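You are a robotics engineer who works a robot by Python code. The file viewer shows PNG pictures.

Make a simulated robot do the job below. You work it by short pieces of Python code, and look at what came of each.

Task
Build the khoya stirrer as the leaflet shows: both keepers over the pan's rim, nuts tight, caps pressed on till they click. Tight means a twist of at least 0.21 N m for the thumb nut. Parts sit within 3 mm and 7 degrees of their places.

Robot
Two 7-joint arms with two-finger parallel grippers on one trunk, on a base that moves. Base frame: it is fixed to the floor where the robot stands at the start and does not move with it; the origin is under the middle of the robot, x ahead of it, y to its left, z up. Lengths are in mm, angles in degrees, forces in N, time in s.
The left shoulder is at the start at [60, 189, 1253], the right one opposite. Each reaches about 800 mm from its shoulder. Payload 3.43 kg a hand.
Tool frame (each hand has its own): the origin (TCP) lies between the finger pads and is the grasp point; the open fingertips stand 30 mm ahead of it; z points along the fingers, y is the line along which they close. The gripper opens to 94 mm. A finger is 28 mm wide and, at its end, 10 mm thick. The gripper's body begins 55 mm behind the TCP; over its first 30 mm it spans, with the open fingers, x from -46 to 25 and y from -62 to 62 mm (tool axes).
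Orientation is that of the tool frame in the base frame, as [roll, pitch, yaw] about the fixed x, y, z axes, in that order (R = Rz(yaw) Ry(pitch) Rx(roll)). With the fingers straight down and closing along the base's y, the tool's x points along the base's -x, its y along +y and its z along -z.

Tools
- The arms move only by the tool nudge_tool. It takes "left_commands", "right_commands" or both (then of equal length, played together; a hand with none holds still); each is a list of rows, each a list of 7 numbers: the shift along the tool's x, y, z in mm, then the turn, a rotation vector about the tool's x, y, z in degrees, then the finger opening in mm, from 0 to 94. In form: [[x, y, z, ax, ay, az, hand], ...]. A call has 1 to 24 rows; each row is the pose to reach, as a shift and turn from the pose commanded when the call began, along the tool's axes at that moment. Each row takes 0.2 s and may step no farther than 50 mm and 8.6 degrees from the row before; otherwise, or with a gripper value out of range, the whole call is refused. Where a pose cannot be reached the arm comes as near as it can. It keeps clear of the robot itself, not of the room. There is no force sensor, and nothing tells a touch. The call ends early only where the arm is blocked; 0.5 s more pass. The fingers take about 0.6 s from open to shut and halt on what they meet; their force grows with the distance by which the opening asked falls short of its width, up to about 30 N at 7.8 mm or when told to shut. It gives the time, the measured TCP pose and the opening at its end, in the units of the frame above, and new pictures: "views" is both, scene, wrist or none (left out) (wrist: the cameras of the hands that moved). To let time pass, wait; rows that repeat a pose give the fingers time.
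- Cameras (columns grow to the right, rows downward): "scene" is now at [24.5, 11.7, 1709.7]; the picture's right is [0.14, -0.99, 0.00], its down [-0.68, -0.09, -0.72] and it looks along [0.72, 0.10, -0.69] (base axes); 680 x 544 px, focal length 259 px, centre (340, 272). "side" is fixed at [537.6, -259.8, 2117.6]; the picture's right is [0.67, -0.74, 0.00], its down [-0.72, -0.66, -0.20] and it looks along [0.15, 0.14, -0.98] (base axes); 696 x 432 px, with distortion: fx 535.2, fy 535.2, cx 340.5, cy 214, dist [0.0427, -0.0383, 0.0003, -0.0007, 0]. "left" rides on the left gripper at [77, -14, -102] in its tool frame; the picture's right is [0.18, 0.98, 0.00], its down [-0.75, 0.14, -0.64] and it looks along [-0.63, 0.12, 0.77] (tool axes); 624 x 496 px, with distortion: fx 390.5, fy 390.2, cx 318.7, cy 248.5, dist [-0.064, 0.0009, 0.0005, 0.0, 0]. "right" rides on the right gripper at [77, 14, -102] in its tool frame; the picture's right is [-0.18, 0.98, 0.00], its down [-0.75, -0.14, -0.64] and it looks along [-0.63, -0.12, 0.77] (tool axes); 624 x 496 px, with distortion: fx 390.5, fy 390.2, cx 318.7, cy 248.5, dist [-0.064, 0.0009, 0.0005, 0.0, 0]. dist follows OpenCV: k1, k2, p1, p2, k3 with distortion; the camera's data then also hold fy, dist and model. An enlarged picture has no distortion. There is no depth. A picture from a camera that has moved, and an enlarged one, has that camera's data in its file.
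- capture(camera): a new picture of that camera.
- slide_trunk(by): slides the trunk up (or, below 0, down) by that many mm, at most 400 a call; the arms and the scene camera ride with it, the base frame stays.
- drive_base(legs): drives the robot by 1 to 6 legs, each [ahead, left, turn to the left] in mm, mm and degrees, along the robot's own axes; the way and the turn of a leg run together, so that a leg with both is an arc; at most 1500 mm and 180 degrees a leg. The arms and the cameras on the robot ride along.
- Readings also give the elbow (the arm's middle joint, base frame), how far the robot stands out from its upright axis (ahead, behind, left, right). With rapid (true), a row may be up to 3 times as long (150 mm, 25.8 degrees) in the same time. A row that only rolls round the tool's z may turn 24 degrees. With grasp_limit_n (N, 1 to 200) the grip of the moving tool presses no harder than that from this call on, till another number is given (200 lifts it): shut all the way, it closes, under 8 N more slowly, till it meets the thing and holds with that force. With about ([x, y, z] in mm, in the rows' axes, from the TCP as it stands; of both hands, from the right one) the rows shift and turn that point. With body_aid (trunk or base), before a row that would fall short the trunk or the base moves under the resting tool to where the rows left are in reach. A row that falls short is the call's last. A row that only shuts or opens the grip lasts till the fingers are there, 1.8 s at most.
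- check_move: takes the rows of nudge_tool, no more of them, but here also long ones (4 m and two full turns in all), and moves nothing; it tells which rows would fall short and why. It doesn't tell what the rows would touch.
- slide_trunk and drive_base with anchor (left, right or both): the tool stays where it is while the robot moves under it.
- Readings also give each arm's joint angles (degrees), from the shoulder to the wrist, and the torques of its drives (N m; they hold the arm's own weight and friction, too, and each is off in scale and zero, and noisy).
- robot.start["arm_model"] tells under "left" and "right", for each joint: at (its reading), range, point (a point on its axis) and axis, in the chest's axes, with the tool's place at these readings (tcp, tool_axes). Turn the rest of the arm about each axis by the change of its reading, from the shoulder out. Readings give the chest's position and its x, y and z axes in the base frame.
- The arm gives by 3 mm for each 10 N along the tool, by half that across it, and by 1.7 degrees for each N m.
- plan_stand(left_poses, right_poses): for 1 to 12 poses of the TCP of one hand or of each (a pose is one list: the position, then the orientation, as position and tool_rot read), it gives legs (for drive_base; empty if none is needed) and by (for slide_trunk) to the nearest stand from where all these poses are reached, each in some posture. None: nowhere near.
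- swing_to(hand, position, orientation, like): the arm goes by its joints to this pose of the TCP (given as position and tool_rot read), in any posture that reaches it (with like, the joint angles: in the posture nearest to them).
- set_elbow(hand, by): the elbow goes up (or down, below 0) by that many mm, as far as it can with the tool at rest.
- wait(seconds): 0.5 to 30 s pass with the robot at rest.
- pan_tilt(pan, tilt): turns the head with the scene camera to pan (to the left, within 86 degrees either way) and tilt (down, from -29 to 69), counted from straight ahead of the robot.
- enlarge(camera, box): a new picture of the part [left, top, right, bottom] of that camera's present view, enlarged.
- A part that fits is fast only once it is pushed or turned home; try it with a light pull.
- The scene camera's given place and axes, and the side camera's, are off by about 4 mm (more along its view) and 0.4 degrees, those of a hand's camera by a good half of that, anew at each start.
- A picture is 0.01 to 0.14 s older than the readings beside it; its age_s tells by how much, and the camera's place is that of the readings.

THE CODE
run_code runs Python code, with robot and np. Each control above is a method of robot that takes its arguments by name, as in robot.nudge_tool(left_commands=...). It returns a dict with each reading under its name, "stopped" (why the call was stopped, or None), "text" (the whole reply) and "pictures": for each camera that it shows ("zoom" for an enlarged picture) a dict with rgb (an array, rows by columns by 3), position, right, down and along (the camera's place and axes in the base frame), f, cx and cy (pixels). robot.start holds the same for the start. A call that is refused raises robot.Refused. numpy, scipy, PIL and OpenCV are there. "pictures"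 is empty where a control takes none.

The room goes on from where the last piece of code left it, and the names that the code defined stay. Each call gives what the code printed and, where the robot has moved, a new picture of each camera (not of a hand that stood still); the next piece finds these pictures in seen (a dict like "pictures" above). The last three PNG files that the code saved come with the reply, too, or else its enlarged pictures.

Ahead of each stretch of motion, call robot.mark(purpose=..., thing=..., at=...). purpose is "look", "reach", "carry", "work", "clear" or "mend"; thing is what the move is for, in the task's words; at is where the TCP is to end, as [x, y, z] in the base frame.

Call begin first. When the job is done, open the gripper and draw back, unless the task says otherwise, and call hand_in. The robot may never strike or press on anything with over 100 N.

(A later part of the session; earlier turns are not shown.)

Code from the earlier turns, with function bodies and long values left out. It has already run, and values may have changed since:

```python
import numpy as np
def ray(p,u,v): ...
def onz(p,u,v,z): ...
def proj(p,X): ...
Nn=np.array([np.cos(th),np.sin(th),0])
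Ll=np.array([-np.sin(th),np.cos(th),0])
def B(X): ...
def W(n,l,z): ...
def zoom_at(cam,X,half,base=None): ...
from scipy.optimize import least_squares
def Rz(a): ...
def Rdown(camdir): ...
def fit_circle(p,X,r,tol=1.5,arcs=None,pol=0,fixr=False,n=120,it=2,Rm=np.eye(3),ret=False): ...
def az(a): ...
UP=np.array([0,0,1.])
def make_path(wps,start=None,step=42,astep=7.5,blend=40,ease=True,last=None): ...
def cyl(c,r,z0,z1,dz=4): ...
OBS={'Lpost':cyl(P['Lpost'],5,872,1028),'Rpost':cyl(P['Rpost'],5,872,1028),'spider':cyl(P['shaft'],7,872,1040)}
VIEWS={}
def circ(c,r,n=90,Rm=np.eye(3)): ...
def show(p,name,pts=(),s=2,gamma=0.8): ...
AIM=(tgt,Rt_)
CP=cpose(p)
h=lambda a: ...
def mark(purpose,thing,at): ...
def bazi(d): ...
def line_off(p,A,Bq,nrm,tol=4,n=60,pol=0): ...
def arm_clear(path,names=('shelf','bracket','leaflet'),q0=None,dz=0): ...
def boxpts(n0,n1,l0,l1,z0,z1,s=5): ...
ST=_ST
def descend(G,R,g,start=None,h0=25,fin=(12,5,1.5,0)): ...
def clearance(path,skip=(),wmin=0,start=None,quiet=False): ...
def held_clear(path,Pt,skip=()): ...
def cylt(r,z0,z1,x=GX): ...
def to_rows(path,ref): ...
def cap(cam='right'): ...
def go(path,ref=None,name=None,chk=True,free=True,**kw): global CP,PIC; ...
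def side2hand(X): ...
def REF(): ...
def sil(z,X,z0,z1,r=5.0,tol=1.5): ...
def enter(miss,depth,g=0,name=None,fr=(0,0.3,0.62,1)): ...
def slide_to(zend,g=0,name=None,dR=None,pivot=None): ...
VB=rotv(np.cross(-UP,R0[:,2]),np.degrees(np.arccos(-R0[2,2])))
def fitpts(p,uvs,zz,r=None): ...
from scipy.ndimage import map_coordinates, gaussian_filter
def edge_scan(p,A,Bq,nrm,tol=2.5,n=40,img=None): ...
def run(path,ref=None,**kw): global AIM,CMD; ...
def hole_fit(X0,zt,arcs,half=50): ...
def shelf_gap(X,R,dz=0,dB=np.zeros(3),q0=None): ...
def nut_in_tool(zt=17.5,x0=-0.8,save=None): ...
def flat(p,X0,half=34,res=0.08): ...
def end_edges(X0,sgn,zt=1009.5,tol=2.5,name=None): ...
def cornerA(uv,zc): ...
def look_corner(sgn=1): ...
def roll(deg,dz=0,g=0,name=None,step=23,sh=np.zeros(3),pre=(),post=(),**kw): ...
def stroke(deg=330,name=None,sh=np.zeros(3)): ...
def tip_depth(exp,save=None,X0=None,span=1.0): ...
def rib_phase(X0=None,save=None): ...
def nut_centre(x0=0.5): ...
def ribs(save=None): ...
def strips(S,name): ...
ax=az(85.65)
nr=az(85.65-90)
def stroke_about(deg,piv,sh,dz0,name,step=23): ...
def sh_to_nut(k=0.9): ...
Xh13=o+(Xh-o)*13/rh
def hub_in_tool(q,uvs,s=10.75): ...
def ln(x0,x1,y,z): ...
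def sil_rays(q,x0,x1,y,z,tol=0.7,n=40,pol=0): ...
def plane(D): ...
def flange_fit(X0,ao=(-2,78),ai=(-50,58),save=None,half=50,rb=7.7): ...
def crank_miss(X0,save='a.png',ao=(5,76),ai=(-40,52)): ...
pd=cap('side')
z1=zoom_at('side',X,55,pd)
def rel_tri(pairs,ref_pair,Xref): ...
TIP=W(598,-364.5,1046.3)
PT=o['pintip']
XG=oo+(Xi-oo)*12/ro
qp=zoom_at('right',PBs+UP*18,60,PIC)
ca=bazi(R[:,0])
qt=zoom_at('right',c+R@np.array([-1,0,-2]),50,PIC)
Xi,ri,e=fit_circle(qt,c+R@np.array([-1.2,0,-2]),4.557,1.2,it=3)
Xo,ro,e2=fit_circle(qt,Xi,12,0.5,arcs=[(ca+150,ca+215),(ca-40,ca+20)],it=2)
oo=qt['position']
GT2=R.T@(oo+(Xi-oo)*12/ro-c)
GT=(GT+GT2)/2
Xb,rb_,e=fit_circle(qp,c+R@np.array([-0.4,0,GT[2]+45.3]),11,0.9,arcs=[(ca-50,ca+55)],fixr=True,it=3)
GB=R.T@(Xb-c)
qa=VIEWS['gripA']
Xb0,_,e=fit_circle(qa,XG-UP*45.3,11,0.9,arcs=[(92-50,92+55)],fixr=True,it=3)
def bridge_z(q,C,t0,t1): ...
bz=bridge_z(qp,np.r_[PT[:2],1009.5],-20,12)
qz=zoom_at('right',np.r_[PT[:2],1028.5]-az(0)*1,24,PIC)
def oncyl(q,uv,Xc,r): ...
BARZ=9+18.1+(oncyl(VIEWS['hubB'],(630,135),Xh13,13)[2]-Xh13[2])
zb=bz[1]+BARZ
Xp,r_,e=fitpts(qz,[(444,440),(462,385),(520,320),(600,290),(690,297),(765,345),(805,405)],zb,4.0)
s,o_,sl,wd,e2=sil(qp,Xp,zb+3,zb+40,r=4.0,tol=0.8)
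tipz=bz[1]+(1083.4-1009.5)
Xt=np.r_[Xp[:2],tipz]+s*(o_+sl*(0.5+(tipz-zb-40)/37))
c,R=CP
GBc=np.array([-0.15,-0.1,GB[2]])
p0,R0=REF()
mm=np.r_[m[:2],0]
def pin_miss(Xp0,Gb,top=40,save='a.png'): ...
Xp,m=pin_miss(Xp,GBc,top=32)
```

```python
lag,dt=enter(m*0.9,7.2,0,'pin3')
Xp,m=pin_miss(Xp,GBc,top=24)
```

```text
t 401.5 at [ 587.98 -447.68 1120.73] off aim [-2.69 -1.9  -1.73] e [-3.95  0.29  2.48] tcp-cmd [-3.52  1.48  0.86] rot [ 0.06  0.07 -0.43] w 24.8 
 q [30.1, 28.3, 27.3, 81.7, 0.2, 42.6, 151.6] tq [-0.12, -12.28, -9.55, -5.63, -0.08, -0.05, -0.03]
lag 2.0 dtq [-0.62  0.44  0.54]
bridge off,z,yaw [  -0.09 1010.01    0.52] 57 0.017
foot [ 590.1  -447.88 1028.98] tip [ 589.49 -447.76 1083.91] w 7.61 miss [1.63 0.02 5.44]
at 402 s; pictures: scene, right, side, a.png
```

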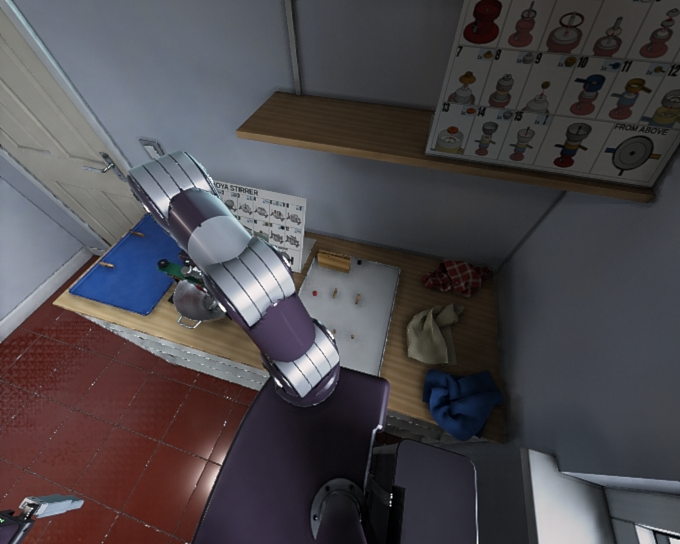

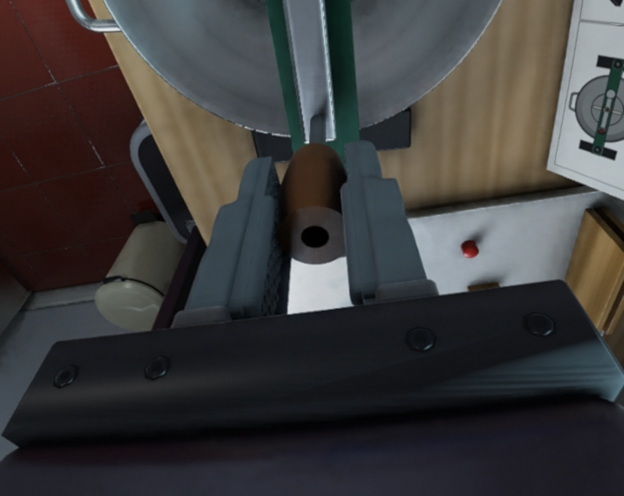

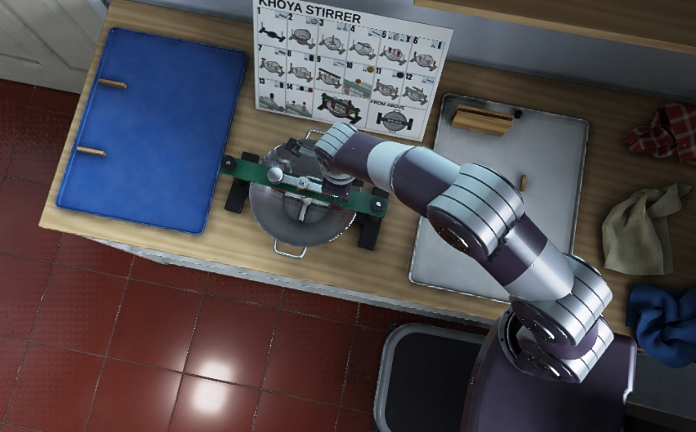

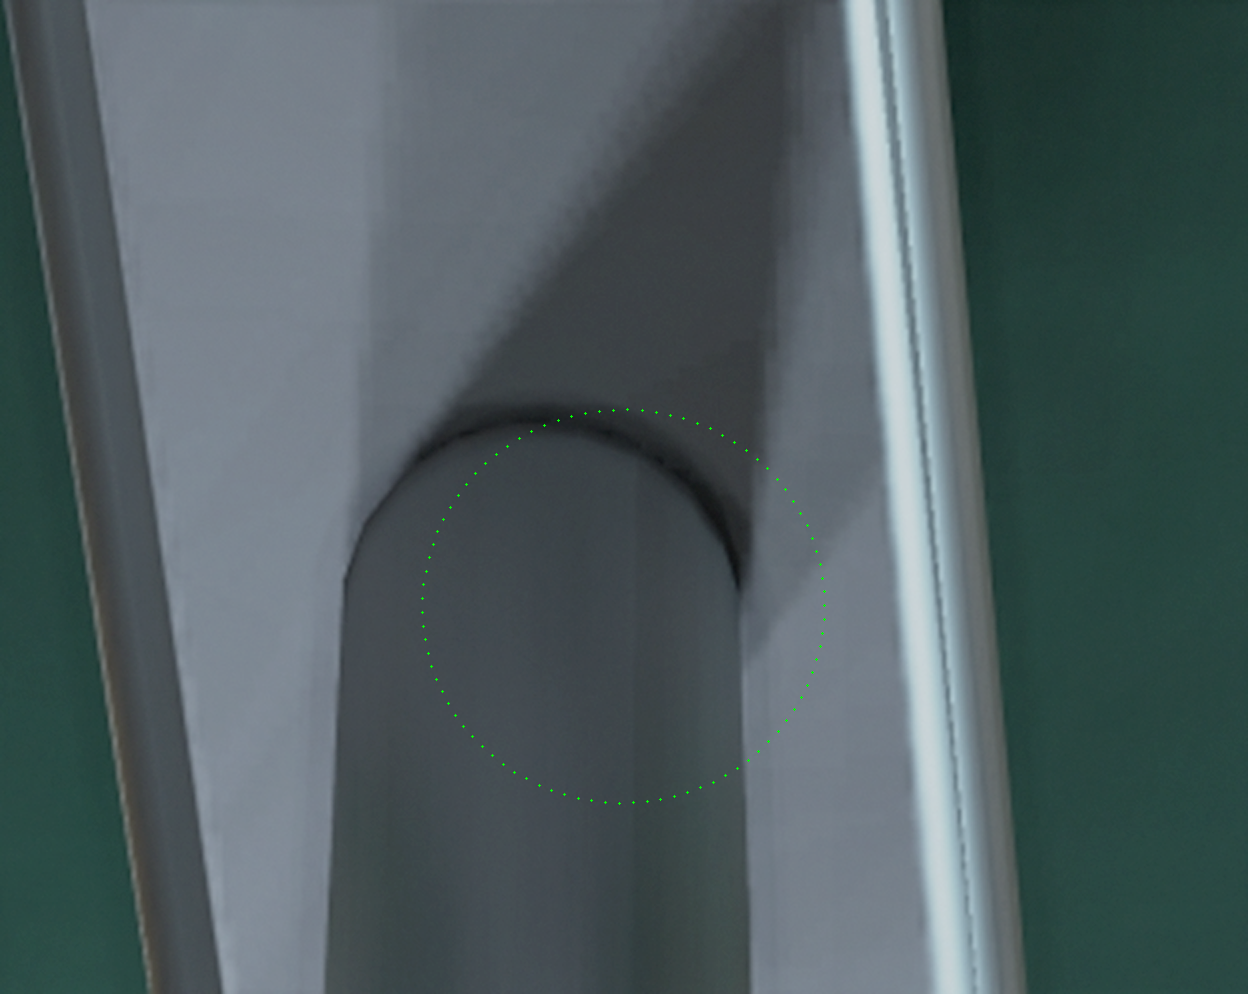

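```python
Xp,m=pin_miss(Xp-az(-14)*1.65,GBc,top=22)
assert np.linalg.norm(m[:2])<1.0 and m[2]>3
zend=Xp[2]+GBc[2]+0.4; print(zend)
t0=np.array(ST['right_joint torques']); slide_to(zend,0,'pin4'); print(np.array(ST['right_joint torques'])-t0)
c,R=CP; qg=zoom_at('right',c+R@np.array([0,0,16]),100,PIC); show(qg,'b.png',[],2,0.6)
```

```text
bridge off,z,yaw [   1.87 1009.93    0.54] 57 0.02
foot [ 588.69 -447.73 1028.9 ] tip [ 588.48 -447.69 1083.83] w 7.89 miss [0.62 0.1  5.36]
1071.5590876791491
t 403.0 at [ 588.62 -447.09 1070.52] off aim [-2.05 -1.31 -2.77] e [-3.31  0.88  0.4 ] tcp-cmd [-2.16  2.18  1.23] rot [-0.39  0.1  -0.41] w 24.8 
 q [30.0, 33.6, 29.8, 79.9, -0.3, 36.4, 152.1] tq [0.01, -12.75, -9.29, -4.9, -0.04, -0.06, -0.06]
lag -1.0
[ 0.13 -0.47  0.26  0.73  0.04 -0.01 -0.03]
at 403 s; pictures: scene, right, side, a.png, b.png
```

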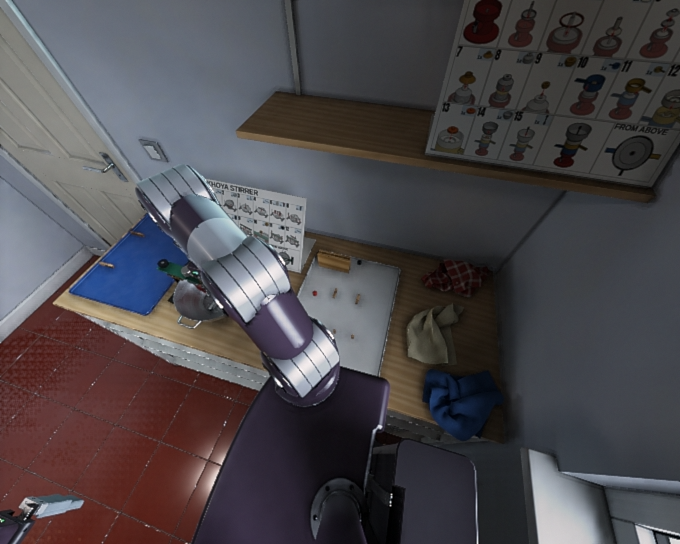

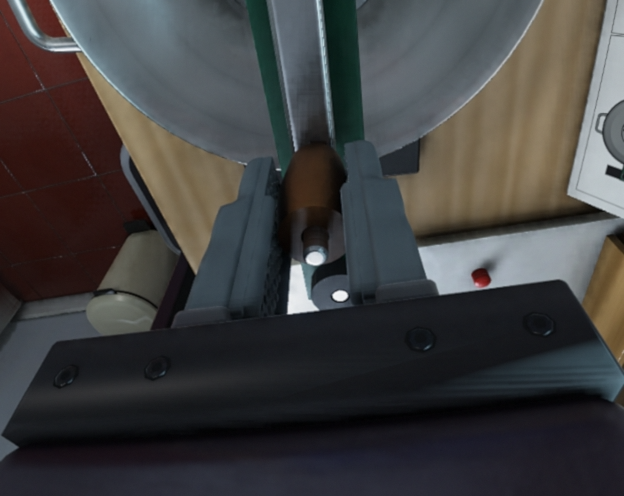

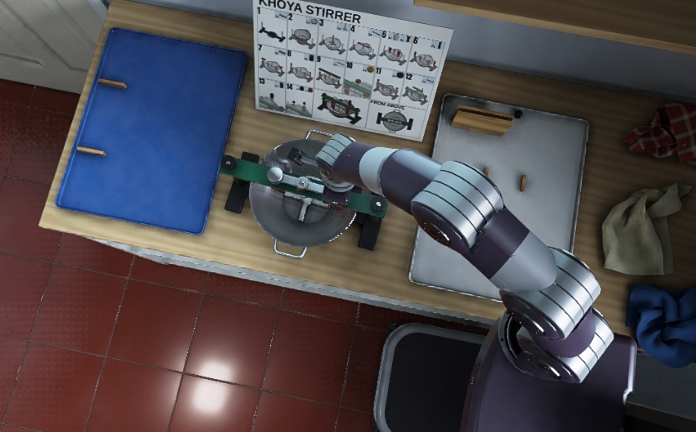

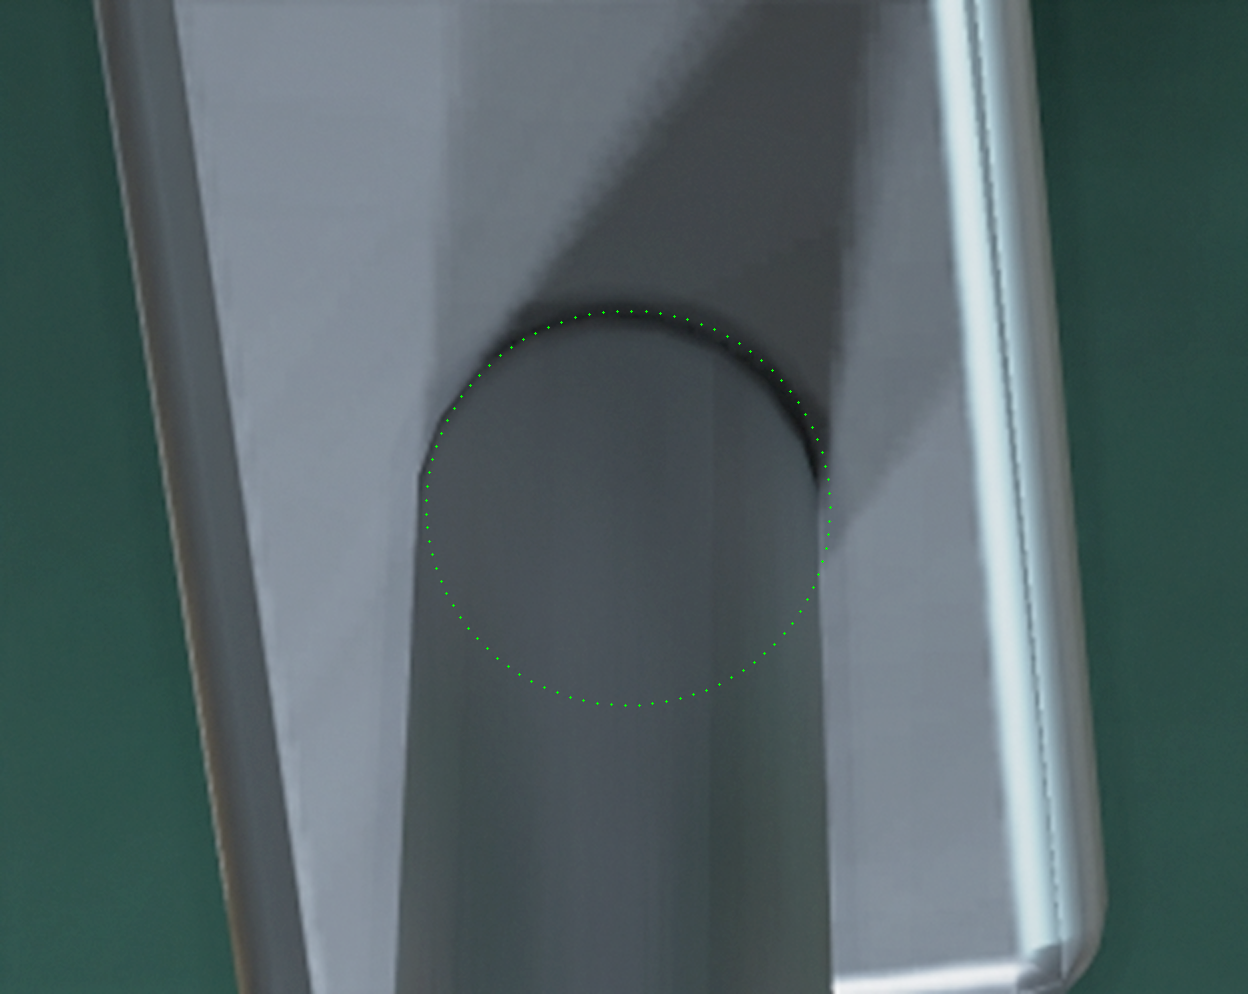

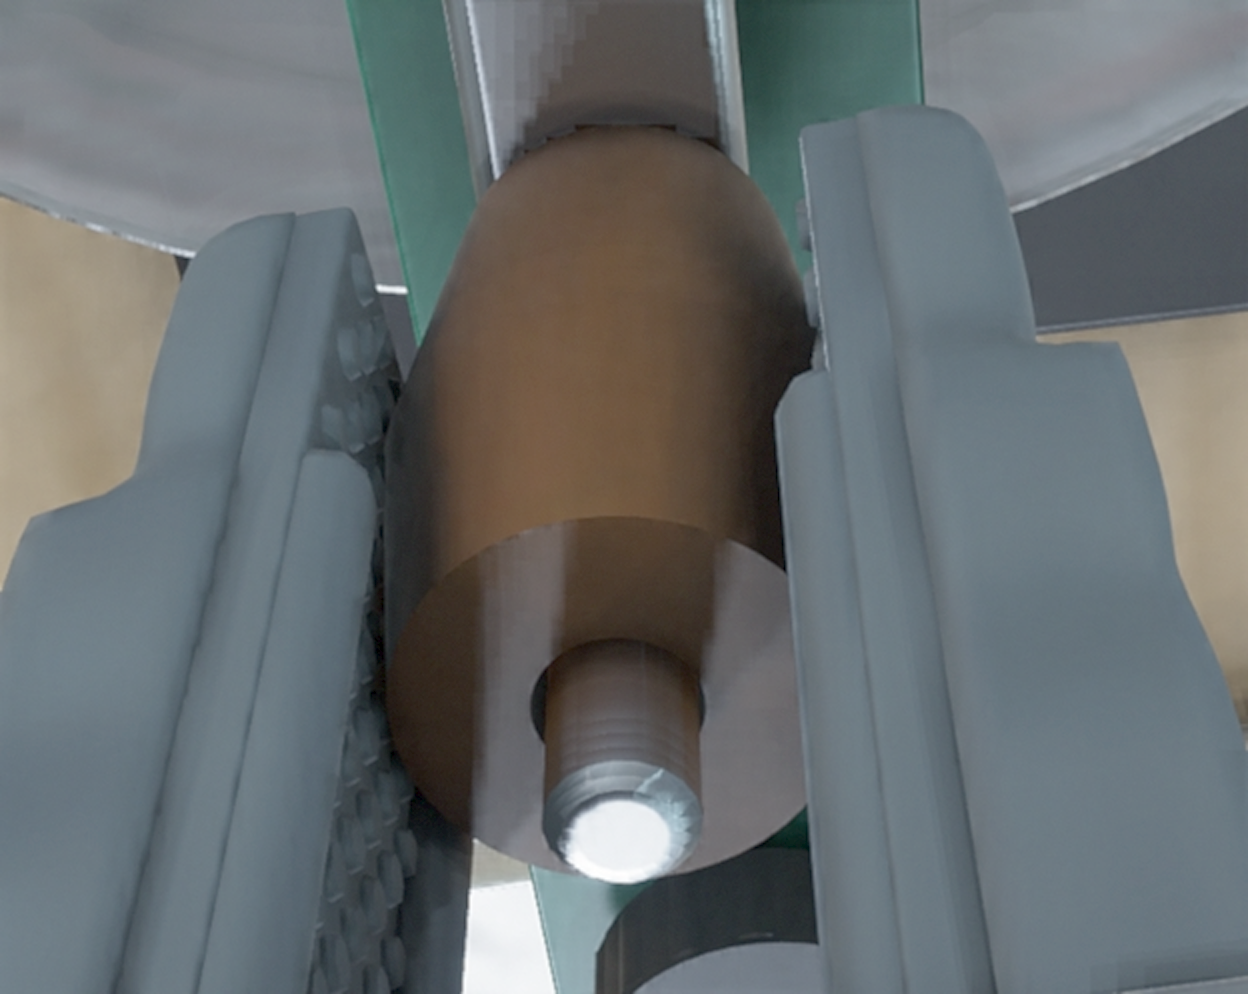

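```python
c,R=CP; Xg=c+R@np.array([-0.3,-0.15,0]); C=np.r_[Xg[:2],1009.5]
q=zoom_at('right',C+ax*32,75,PIC); bz=bridge_z(q,C,18,50)
print('bridge centre line minus pin (n dir):',bz[0])
for sg in (1,-1): print(sg,line_off(q,C+UP*(bz[1]-1009.5+BARZ-1.5)+nr*9*sg+ax*20,C+UP*(bz[1]-1009.5+BARZ-1.5)+nr*9*sg+ax*50,nr,tol=1.0))
show(q,'a.png',[np.array([C+UP*(bz[1]-1009.5)+nr*(bz[0]+s_*20)+ax*t for t in range(10,60,3) for s_ in (1,-1)])],2)
pd=cap('side'); z1=zoom_at('side',W(598,-364.5,950),70,pd); show(z1,'b.png',[],2)
```

```text
bridge off,z,yaw [  -9.04 1172.51    0.26] 26 0.0
bridge centre line minus pin (n dir): -9.03896573750447
numpy/_core/fromnumeric.py:3860: RuntimeWarning: Mean of empty slice.
  return _methods._mean(a, axis=axis, dtype=dtype,
numpy/_core/_methods.py:144: RuntimeWarning: invalid value encountered in scalar divide
  ret = ret.dtype.type(ret / rcount)
Traceback (most recent call last):
  File "code253", line 4, in <module>
    for sg in (1,-1): print(sg,line_off(q,C+UP*(bz[1]-1009.5+BARZ-1.5)+nr*9*sg+ax*20,C+UP*(bz[1]-1009.5+BARZ-1.5)+nr*9*sg+ax*50,nr,tol=1.0))
                               ~~~~~~~~^^^^^^^^^^^^^^^^^^^^^^^^^^^^^^^^^^^^^^^^^^^^^^^^^^^^^^^^^^^^^^^^^^^^^^^^^^^^^^^^^^^^^^^^^^^^^^^^^^^^
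  File "code46", line 3, in line_off
    k=np.polyfit(t[ok,0]-.5,o[ok],1); r=np.abs(np.polyval(k,t[:,0]-.5)-o); ok&=r<3*np.median(r[ok])+0.02; k=np.polyfit(t[ok,0]-.5,o[ok],1)
TypeError: expected non-empty vector for x
at 403 s; pictures: 1048_zoom.png
```

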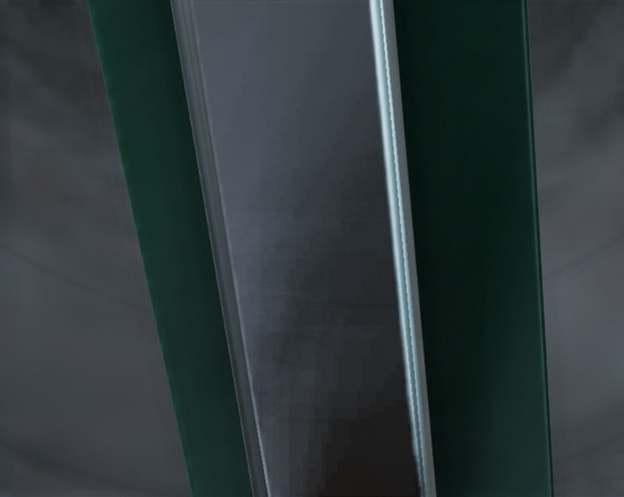

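```python
L_=[(88,0),(192,495)]; R_=[(527.5,0),(553,495)]; bl=[(171.5,0),(254,495)]; br=[(393,0),(436,495)]
def co(uv,z): X=onz(q,*uv,z)-C; return np.array([X@ax,X@nr])
for zz in (1008,1009.5,1011):
    l=[co(u,zz) for u in L_]; r=[co(u,zz) for u in R_]; print(zz,np.round(l,2).tolist(),np.round(r,2).tolist())
for zz in (1026,1027.5):
    l=[co(u,zz) for u in bl]; r=[co(u,zz-5) for u in br]; print(zz,np.round(l,2).tolist(),np.round(r,2).tolist())
pd=cap('side'); z1=zoom_at('side',W(600,-330,990),62,pd); show(z1,'b.png',[],2)
```

```text
1008 [[56.02, -16.87], [8.24, -17.46]] [[50.47, 22.94], [2.64, 22.25]]
1009.5 [[56.2, -16.61], [8.86, -17.19]] [[50.71, 22.84], [3.31, 22.15]]
1011 [[56.39, -16.35], [9.49, -16.93]] [[50.94, 22.73], [3.98, 22.05]]
1026 [[57.33, -7.07], [14.87, -8.25]] [[54.1, 10.78], [10.16, 9.51]]
1027.5 [[57.53, -6.88], [15.5, -8.05]] [[54.32, 10.79], [10.82, 9.53]]
at 403 s; pictures: b.png
```

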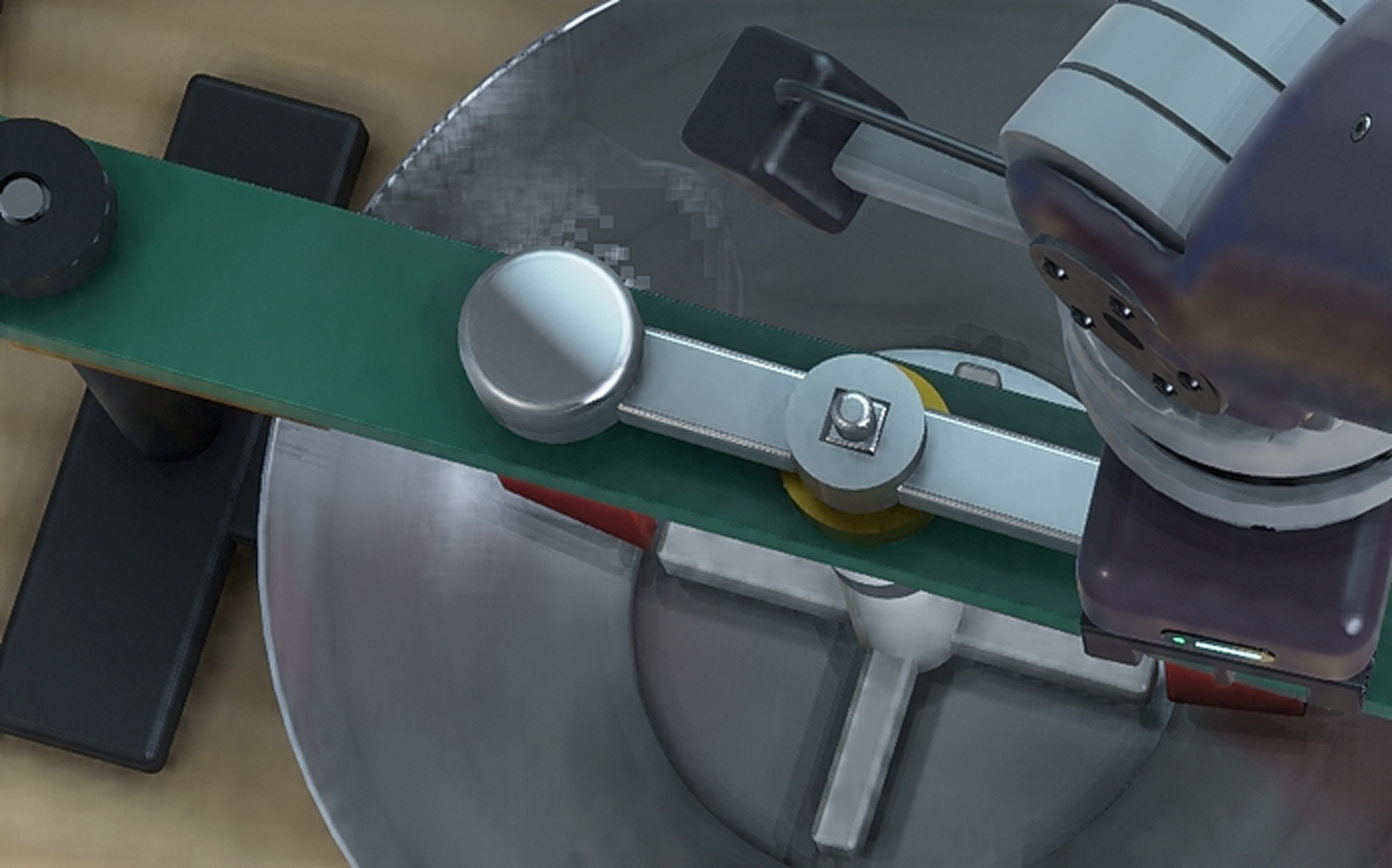

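```python
ps=cap('scene'); X=W(900,-825,880)
z1=zoom_at('side',X,30,pd); z2=zoom_at('scene',X,18,ps); show(z1,'a.png',[circ(W(907,-829,878),9)],2,0.6); show(z2,'b.png',[circ(W(907,-829,878),9)],2,0.6)
OBS['gripon']=cyl(np.r_[PT[:2],0],14,1028,1074)
OBS['rimB']=boxpts(927,934,-990,-645,865,878)
Rk=VB@Rdown(178); Hk=W(907,-829,932)
p0,R0=AIM; p1=p0+nr*2.0
pa=[(p1,R0,0),(p1,R0,42),(p1+UP*11,R0,42)]
pa+=make_path([(p1+UP*66,R0,42),(W(650,-530,1120),VB@Rdown(108),36),(W(755,-760,1005),VB@Rdown(160),32),(W(830,-835,988),VB@Rdown(176),32),(W(907,-831,985),Rk,32),(Hk,Rk,32)],start=pa[-1],blend=26)
print(len(pa),[B(p).round().tolist() for p,R,g in pa]); clearance(pa[4:],start=pa[3]); arm_clear(pa); clearance([(Hk-UP*d,Rk,32) for d in (15,35)],skip=('capK',),start=pa[-1])
print(robot.check_move(right_commands=to_rows(pa[:23]+[(Hk-UP*35,Rk,32)],AIM))['text'])
```

```text
21 [[593.0, -446.0, 1073.0], [593.0, -446.0, 1073.0], [593.0, -446.0, 1084.0], [593.0, -446.0, 1106.0], [603.0, -461.0, 1135.0], [623.0, -491.0, 1129.0], [643.0, -521.0, 1122.0], [660.0, -552.0, 1109.0], [674.0, -584.0, 1093.0], [689.0, -615.0, 1077.0], [703.0, -647.0, 1062.0], [718.0, -679.0, 1046.0], [732.0, -710.0, 1030.0], [747.0, -742.0, 1014.0], [768.0, -773.0, 1002.0], [796.0, -801.0, 996.0], [826.0, -827.0, 990.0], [865.0, -833.0, 987.0], [902.0, -831.0, 977.0], [907.0, -830.0, 948.0], [907.0, -829.0, 932.0]]
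hand {'rack': (5.5, 'f1', 14), 'capK': (17.7, 'f1', 16), 'pin': (12.9, 'f2', 0), 'gripon': (10.0, 'f2', 0), 'rimB': (24.5, 'f1', 16)}
arm {'shelf': (36, 16), 'bracket': (131, 10), 'leaflet': (175, 20)} ik err 0.0 q end [90. 78. 14. 41. -0. 47.  2.] j6 23.0 47.0 j7 2.0 152.0
hand {'rack': (11.5, 'body', 1), 'rimB': (5.1, 'f1', 1)}
every row is in reach
at 403 s; pictures: scene, side, a.png, b.png
```

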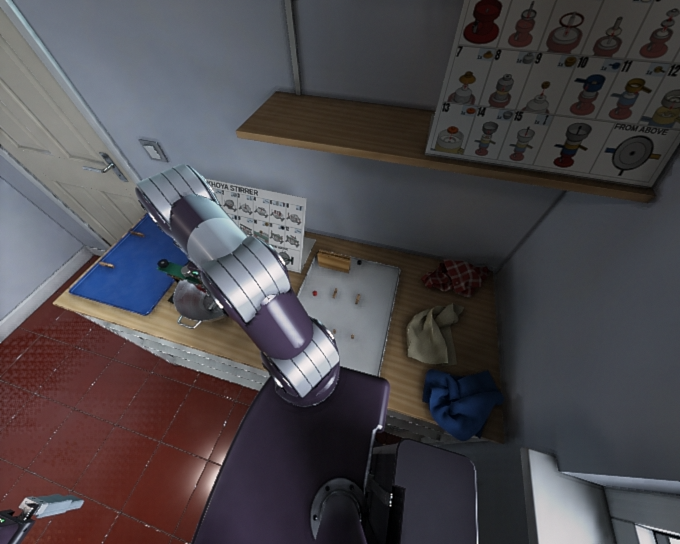

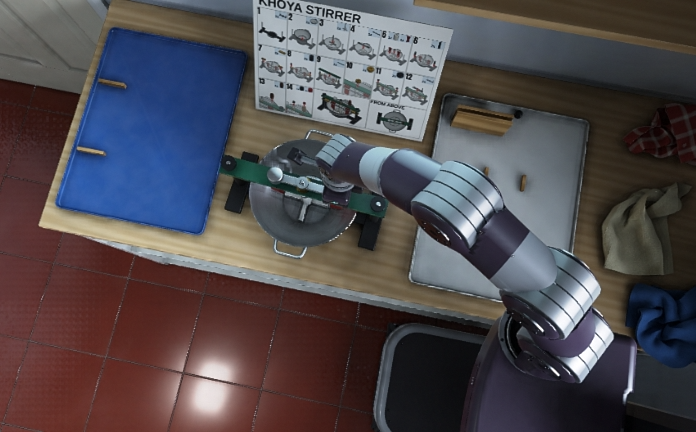

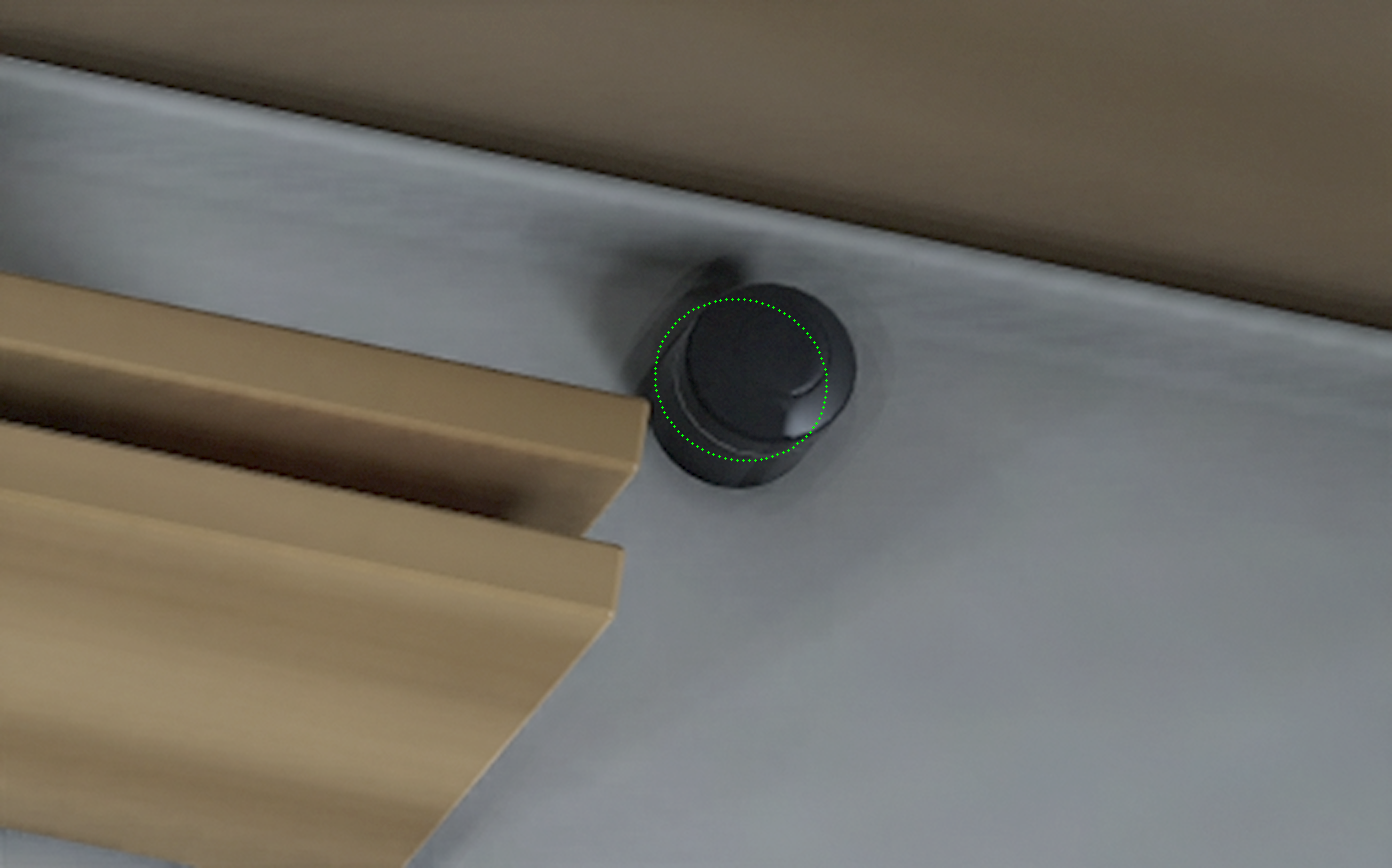

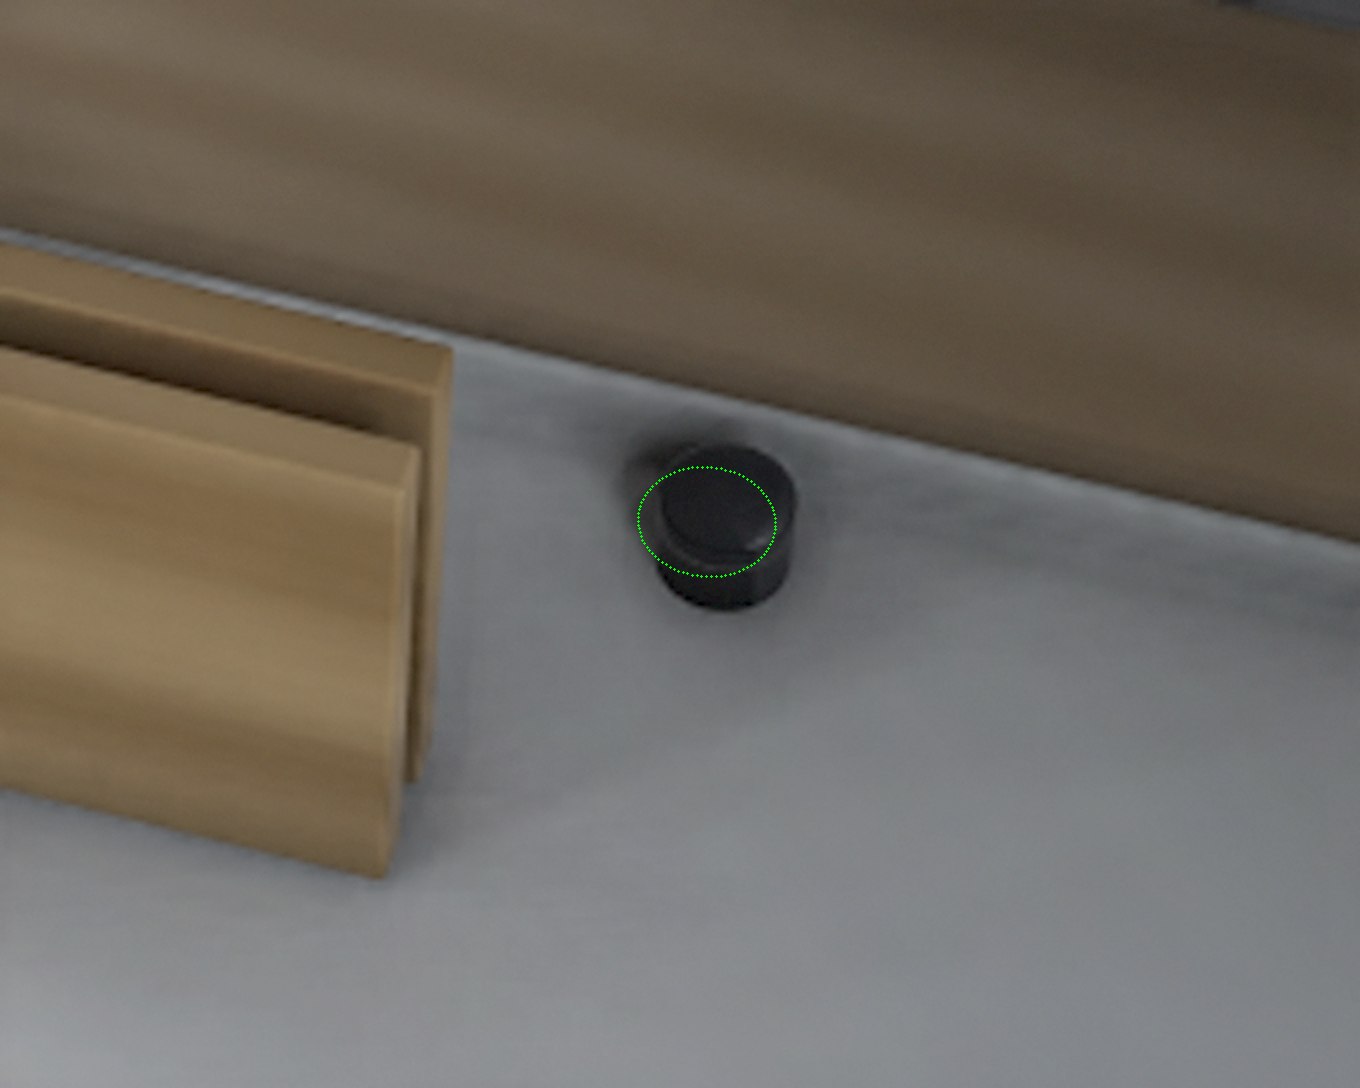

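```python
Xs=onz(z1,*h((772,362)),878); Xc=onz(z2,*h((729,498)),878); print('cap side',B(Xs),B(side2hand(Xs)),'scene',B(Xc))
for zz in (870,873,876,879,882):
    a1,a2=onz(z1,*h((0,66)),zz)-Xs,onz(z1,*h((1391,341)),zz)-Xs; b1,b2=onz(z2,*h((470,348)),zz)-Xc,onz(z2,*h((1359,548)),zz)-Xc
    f=lambda p,q: (np.interp(0,[B(q)[1],B(p)[1]],[B(q)[0],B(p)[0]]).round(1),round(bazi(p-q),1))
    print(zz,'rim crest offset side',f(a1,a2),'scene',f(b1,b2))
Rk=VB@Rdown(179); Hk=W(903.5,-830,930)
p0,R0=REF(); p1=p0+nr*2.0
pa=[(p1,R0,0),(p1,R0,42),(p1+UP*11,R0,42)]
pa+=make_path([(p1+UP*68,R0,42),(W(650,-530,1120),VB@Rdown(108),36),(W(745,-770,1000),VB@Rdown(160),32),(W(820,-862,972),VB@Rdown(177),32),(W(898,-858,962),Rk,32),(Hk+UP*22,Rk,32),(Hk,Rk,32)],start=pa[-1],blend=20,step=40)
print(len(pa),[B(p).round().tolist() for p,R,g in pa][-8:]); clearance(pa[4:],start=pa[3]); arm_clear(pa)
```

```text
cap side [ 909.61 -831.98  878.  ] [ 911.81 -831.29  874.  ] scene [ 911.6  -831.02  878.  ]
870 rim crest offset side (np.float64(19.8), 89.1) scene (np.float64(21.0), 89.3)
873 rim crest offset side (np.float64(18.4), 89.1) scene (np.float64(18.7), 89.3)
876 rim crest offset side (np.float64(16.9), 89.1) scene (np.float64(16.4), 89.3)
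879 rim crest offset side (np.float64(15.4), 89.1) scene (np.float64(14.1), 89.3)
882 rim crest offset side (np.float64(14.0), 89.1) scene (np.float64(11.7), 89.3)
22 [[749.0, -773.0, 1000.0], [771.0, -803.0, 990.0], [795.0, -831.0, 981.0], [821.0, -858.0, 973.0], [859.0, -860.0, 967.0], [895.0, -853.0, 961.0], [903.0, -832.0, 945.0], [904.0, -830.0, 930.0]]
hand {'rack': (13.5, 'f1b', 16), 'capK': (15.5, 'f1', 17), 'pin': (15.5, 'f2', 0), 'gripon': (9.0, 'f2', 0), 'rimB': (23.8, 'f1', 17)}
arm {'shelf': (45, 16), 'bracket': (136, 9), 'leaflet': (176, 21)} ik err 0.0 q end [91. 77. 15. 42. -0. 46.  1.] j6 21.0 46.0 j7 -2.0 152.0
at 403 s; pictures: none, as the robot has not moved
```

```python
Hk=W(906.5,-831,930)
pa=[(p1,R0,0),(p1,R0,42),(p1+UP*11,R0,42)]
pa+=make_path([(p1+UP*68,R0,42),(W(650,-530,1120),VB@Rdown(108),36),(W(745,-770,1000),VB@Rdown(160),32),(W(820,-864,972),VB@Rdown(177),32),(W(900,-860,962),Rk,32),(Hk+UP*22,Rk,32),(Hk,Rk,32)],start=pa[-1],blend=20,step=40)
clearance(pa[4:],start=pa[3]); arm_clear(pa)
mark('reach','black cap',Hk-UP*33); go(pa,ref=REF(),name='capKhover')
q=zoom_at('right',W(911,-831,874),60,PIC); VIEWS['capKA']=q; show(q,'a.png',[circ(W(911,-831,878),9)],2,0.55)
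pd=cap('side'); z1=zoom_at('side',W(596,-390,1000),60,pd); VIEWS['side13']=z1; show(z1,'b.png',[],2)
```

```text
hand {'rack': (16.5, 'f1b', 16), 'capK': (15.3, 'f1', 17), 'pin': (15.4, 'f2', 0), 'gripon': (9.0, 'f2', 0), 'rimB': (22.8, 'f1', 17)}
arm {'shelf': (45, 16), 'bracket': (136, 9), 'leaflet': (177, 21)} ik err 0.0 q end [91. 78. 14. 41. -0. 47.  1.] j6 21.0 47.0 j7 -2.0 152.0
t 408.7 at [ 909.02 -827.16  930.23] off aim [2.52 3.84 0.23] e [-0.78  4.72  0.87] tcp-cmd [-2.09  5.54  0.35] rot [ 0.   -0.05 -0.35] w 32.0 
 q [90.4, 77.8, 14.1, 40.8, -0.2, 47.1, 0.7] tq [-0.01, -16.62, -9.93, -5.81, -0.09, -0.05, -0.02]
at 409 s; pictures: scene, right, side, a.png, b.png
```

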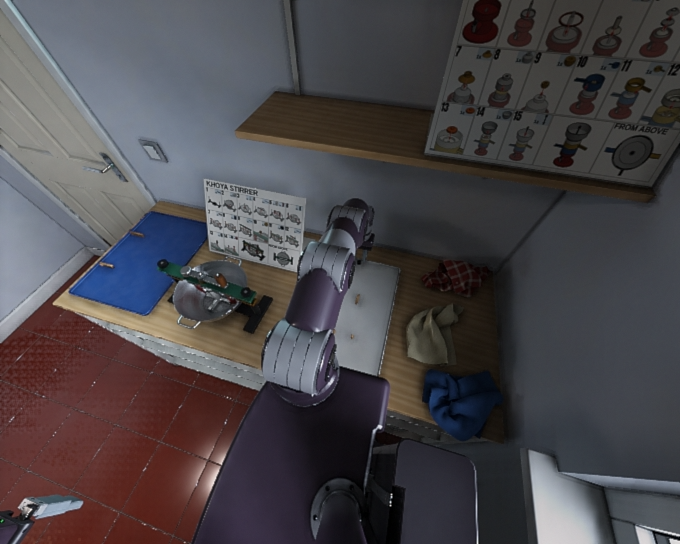

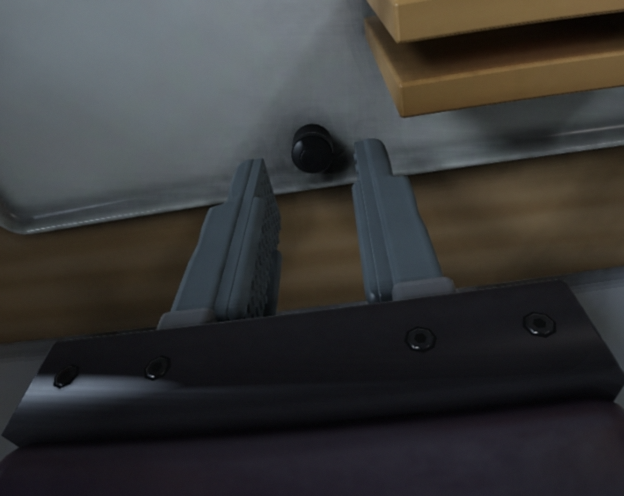

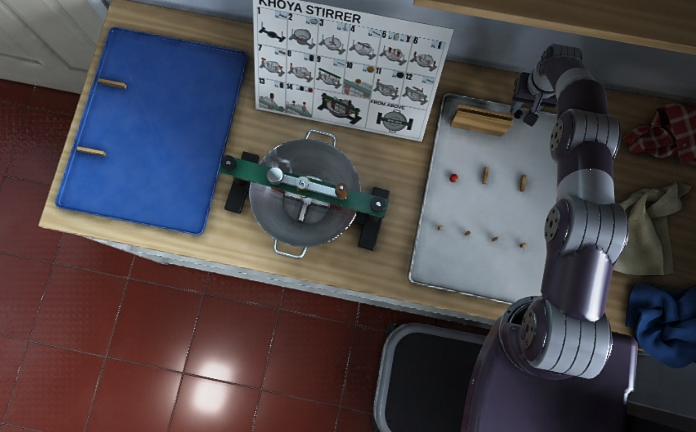

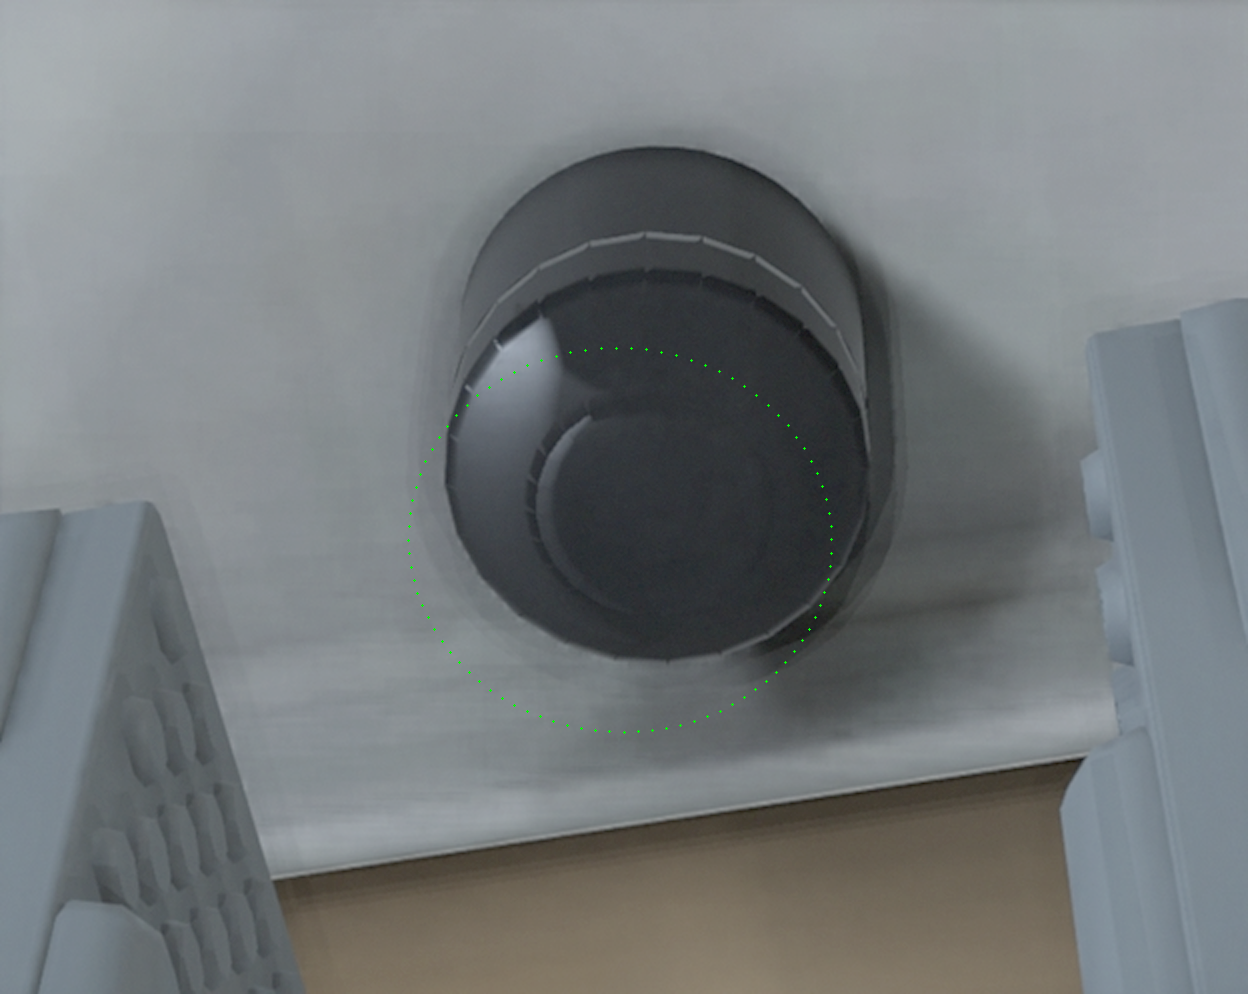

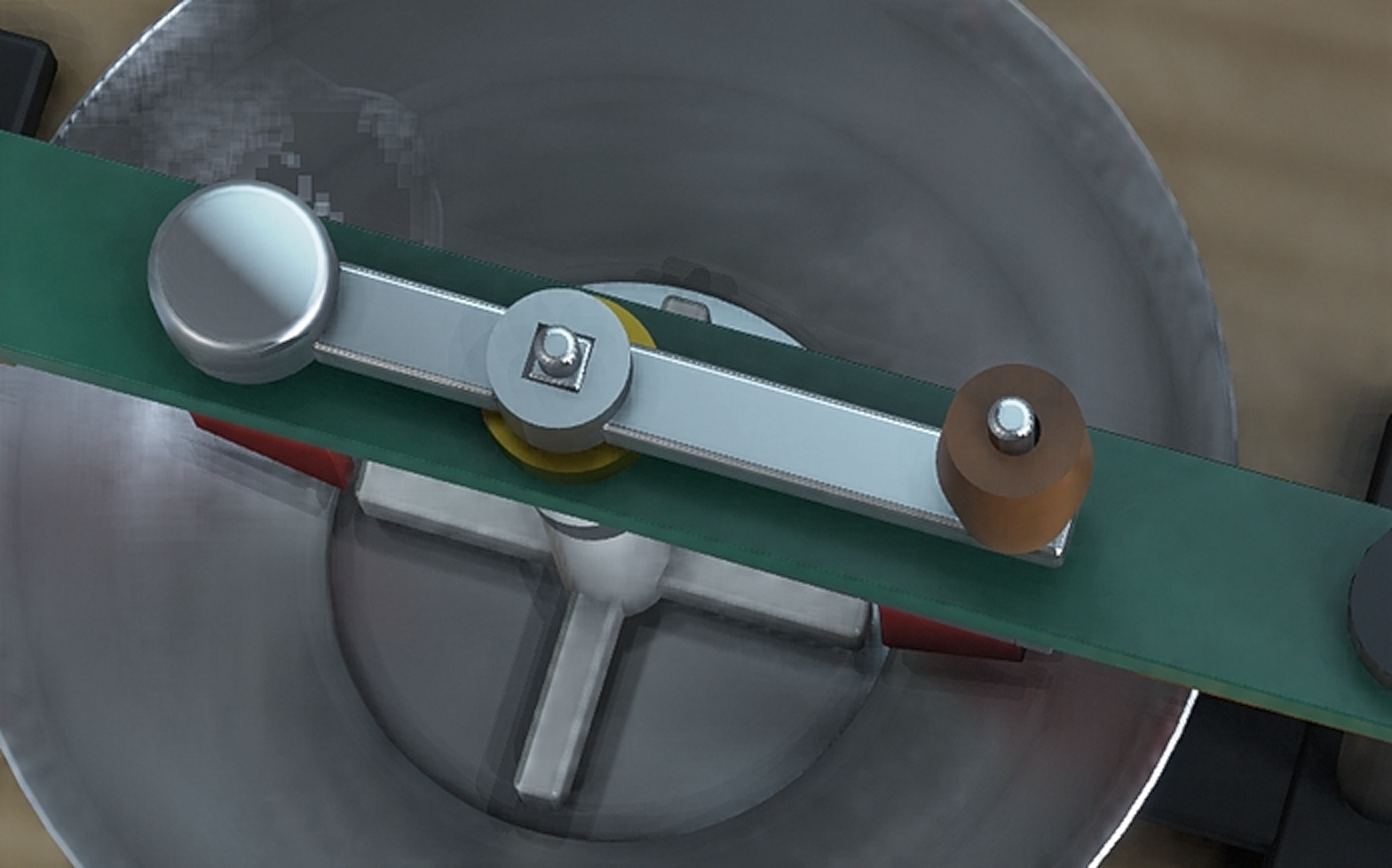

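```python
top=[(446,478),(455,425),(468,385),(497,341),(540,302),(590,278),(648,267),(706,272),(758,291),(805,325),(842,370),(863,418),(870,470),(866,520),(845,565),(812,608),(770,638),(722,655),(668,661),(615,658),(566,642),(520,617),(482,577),(457,531)]
gro=[(466,347),(497,302),(538,268),(589,244),(645,234),(701,238),(755,255),(801,287),(836,328),(858,375)]
bot=[(465,290),(490,232),(530,190),(590,157),(660,146),(730,157),(790,192),(835,243)]
oo=q['position']
Xt,rt,e=fitpts(q,top,878); print('top',B(Xt),rt,e); Xt9=oo+(Xt-oo)*9/rt; print('if r=9',B(Xt9))
for nm,u in (('groove',gro),('bottom',bot)):
    s_=least_squares(lambda v:[np.linalg.norm((onz(q,*h(x),v[0])-Xt9)[:2])-v[1] for x in u],[870,9]); s2=least_squares(lambda v:[np.linalg.norm((onz(q,*h(x),v[0])-Xt9)[:2])-9 for x in u],[870]); print(nm,s_.x.round(2),np.abs(s_.fun).max().round(2),'r=9:',s2.x.round(2),np.abs(s2.fun).max().round(2))
dm=[(527,505),(535,460),(560,420),(545,560),(585,600)]; s_=least_squares(lambda v:[np.linalg.norm((onz(q,*h(x),v[0])-Xt9)[:2])-v[1] for x in dm],[880,5]); print('dome',s_.x.round(2))
for zz in (872,874.5,877): print('rim outer',zz,B(onz(q,*h((670,820)),zz)-Xt9))
print('hand',B(CP[0]),'rack corner',B(onz(PIC,402,117,947)),B(onz(PIC,366,20,865)))
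```

```text
top [ 908.02 -828.66  878.  ] 8.968904682593873 0.19122870711643358
if r=9 [ 908.28 -828.72  877.47]
groove [873.71   8.93] 0.15 r=9: [873.9] 0.16
bottom [864.9    9.06] 0.15 r=9: [864.71] 0.13
dome [880.2    5.47]
rim outer 872 [19.91 -3.77 -5.47]
rim outer 874.5 [18.42 -3.43 -2.97]
rim outer 877 [16.93 -3.09 -0.47]
hand [ 909.02 -827.16  930.23] rack corner [ 869.14 -799.13  947.  ] [ 862.81 -798.53  865.  ]
at 409 s; pictures: none, as the robot has not moved
```

```python
CK=np.r_[Xt9[:2],864.7]; Rg=VB@Rdown(179); G=CK+Rg[:,0]*3.5+UP*32.2
pk=descend(G,Rg,31,h0=20,fin=(10,4,1.2,0))+[(G,Rg,0),(G,Rg,0)]
Rp=VB@Rdown(175.6); Hp=TIP+UP*(7+32.2)+Rp[:,0]*3.5
ca_=make_path([(G+UP*36,Rg,0),(W(895,-856,962),Rg,0),(W(820,-860,975),Rg,0),(W(745,-740,1020),VB@Rdown(178),0),(W(690,-520,1110),VB@Rdown(177),0),(W(635,-395,1120),Rp,0),(Hp+UP*32,Rp,0),(Hp,Rp,0)],start=(G,Rg,0),step=44,blend=20)
print(len(ca_),[B(p).round().tolist() for p,R,g in ca_][-5:]); clearance(pk,skip=('capK',)); clearance(ca_,skip=('capK',),wmin=18,start=(G,Rg,18)); held_clear(ca_,cylt(9,16,32.2,0)+[-3.5,0,0],skip=('capK',)); arm_clear(pk+ca_)
print(robot.check_move(right_commands=to_rows(ca_[-24:],REF()))['text'])
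```

```text
19 [[658.0, -448.0, 1116.0], [641.0, -410.0, 1119.0], [613.0, -379.0, 1119.0], [595.0, -364.0, 1102.0], [595.0, -364.0, 1085.0]]
hand {'rack': (9.1, 'body', 4), 'rimB': (7.8, 'f1', 4)}
hand {'shaft': (8.6, 'f1', 18), 'rack': (13.1, 'body', 0), 'crankon': (18.5, 'f2', 18), 'gripon': (28.5, 'f2', 16), 'rimB': (7.9, 'f1', 0)}
held {'shaft': (6.4, 18), 'crankon': (16.8, 18), 'rimB': (14.3, 0)}
arm {'shelf': (42, 11), 'bracket': (113, 17), 'leaflet': (173, 15)} ik err 0.0 q end [26. 49. 18. 61. -0. 51. 69.] j6 23.0 54.0 j7 -3.0 69.0
every row is in reach
at 409 s; pictures: scene, side
```

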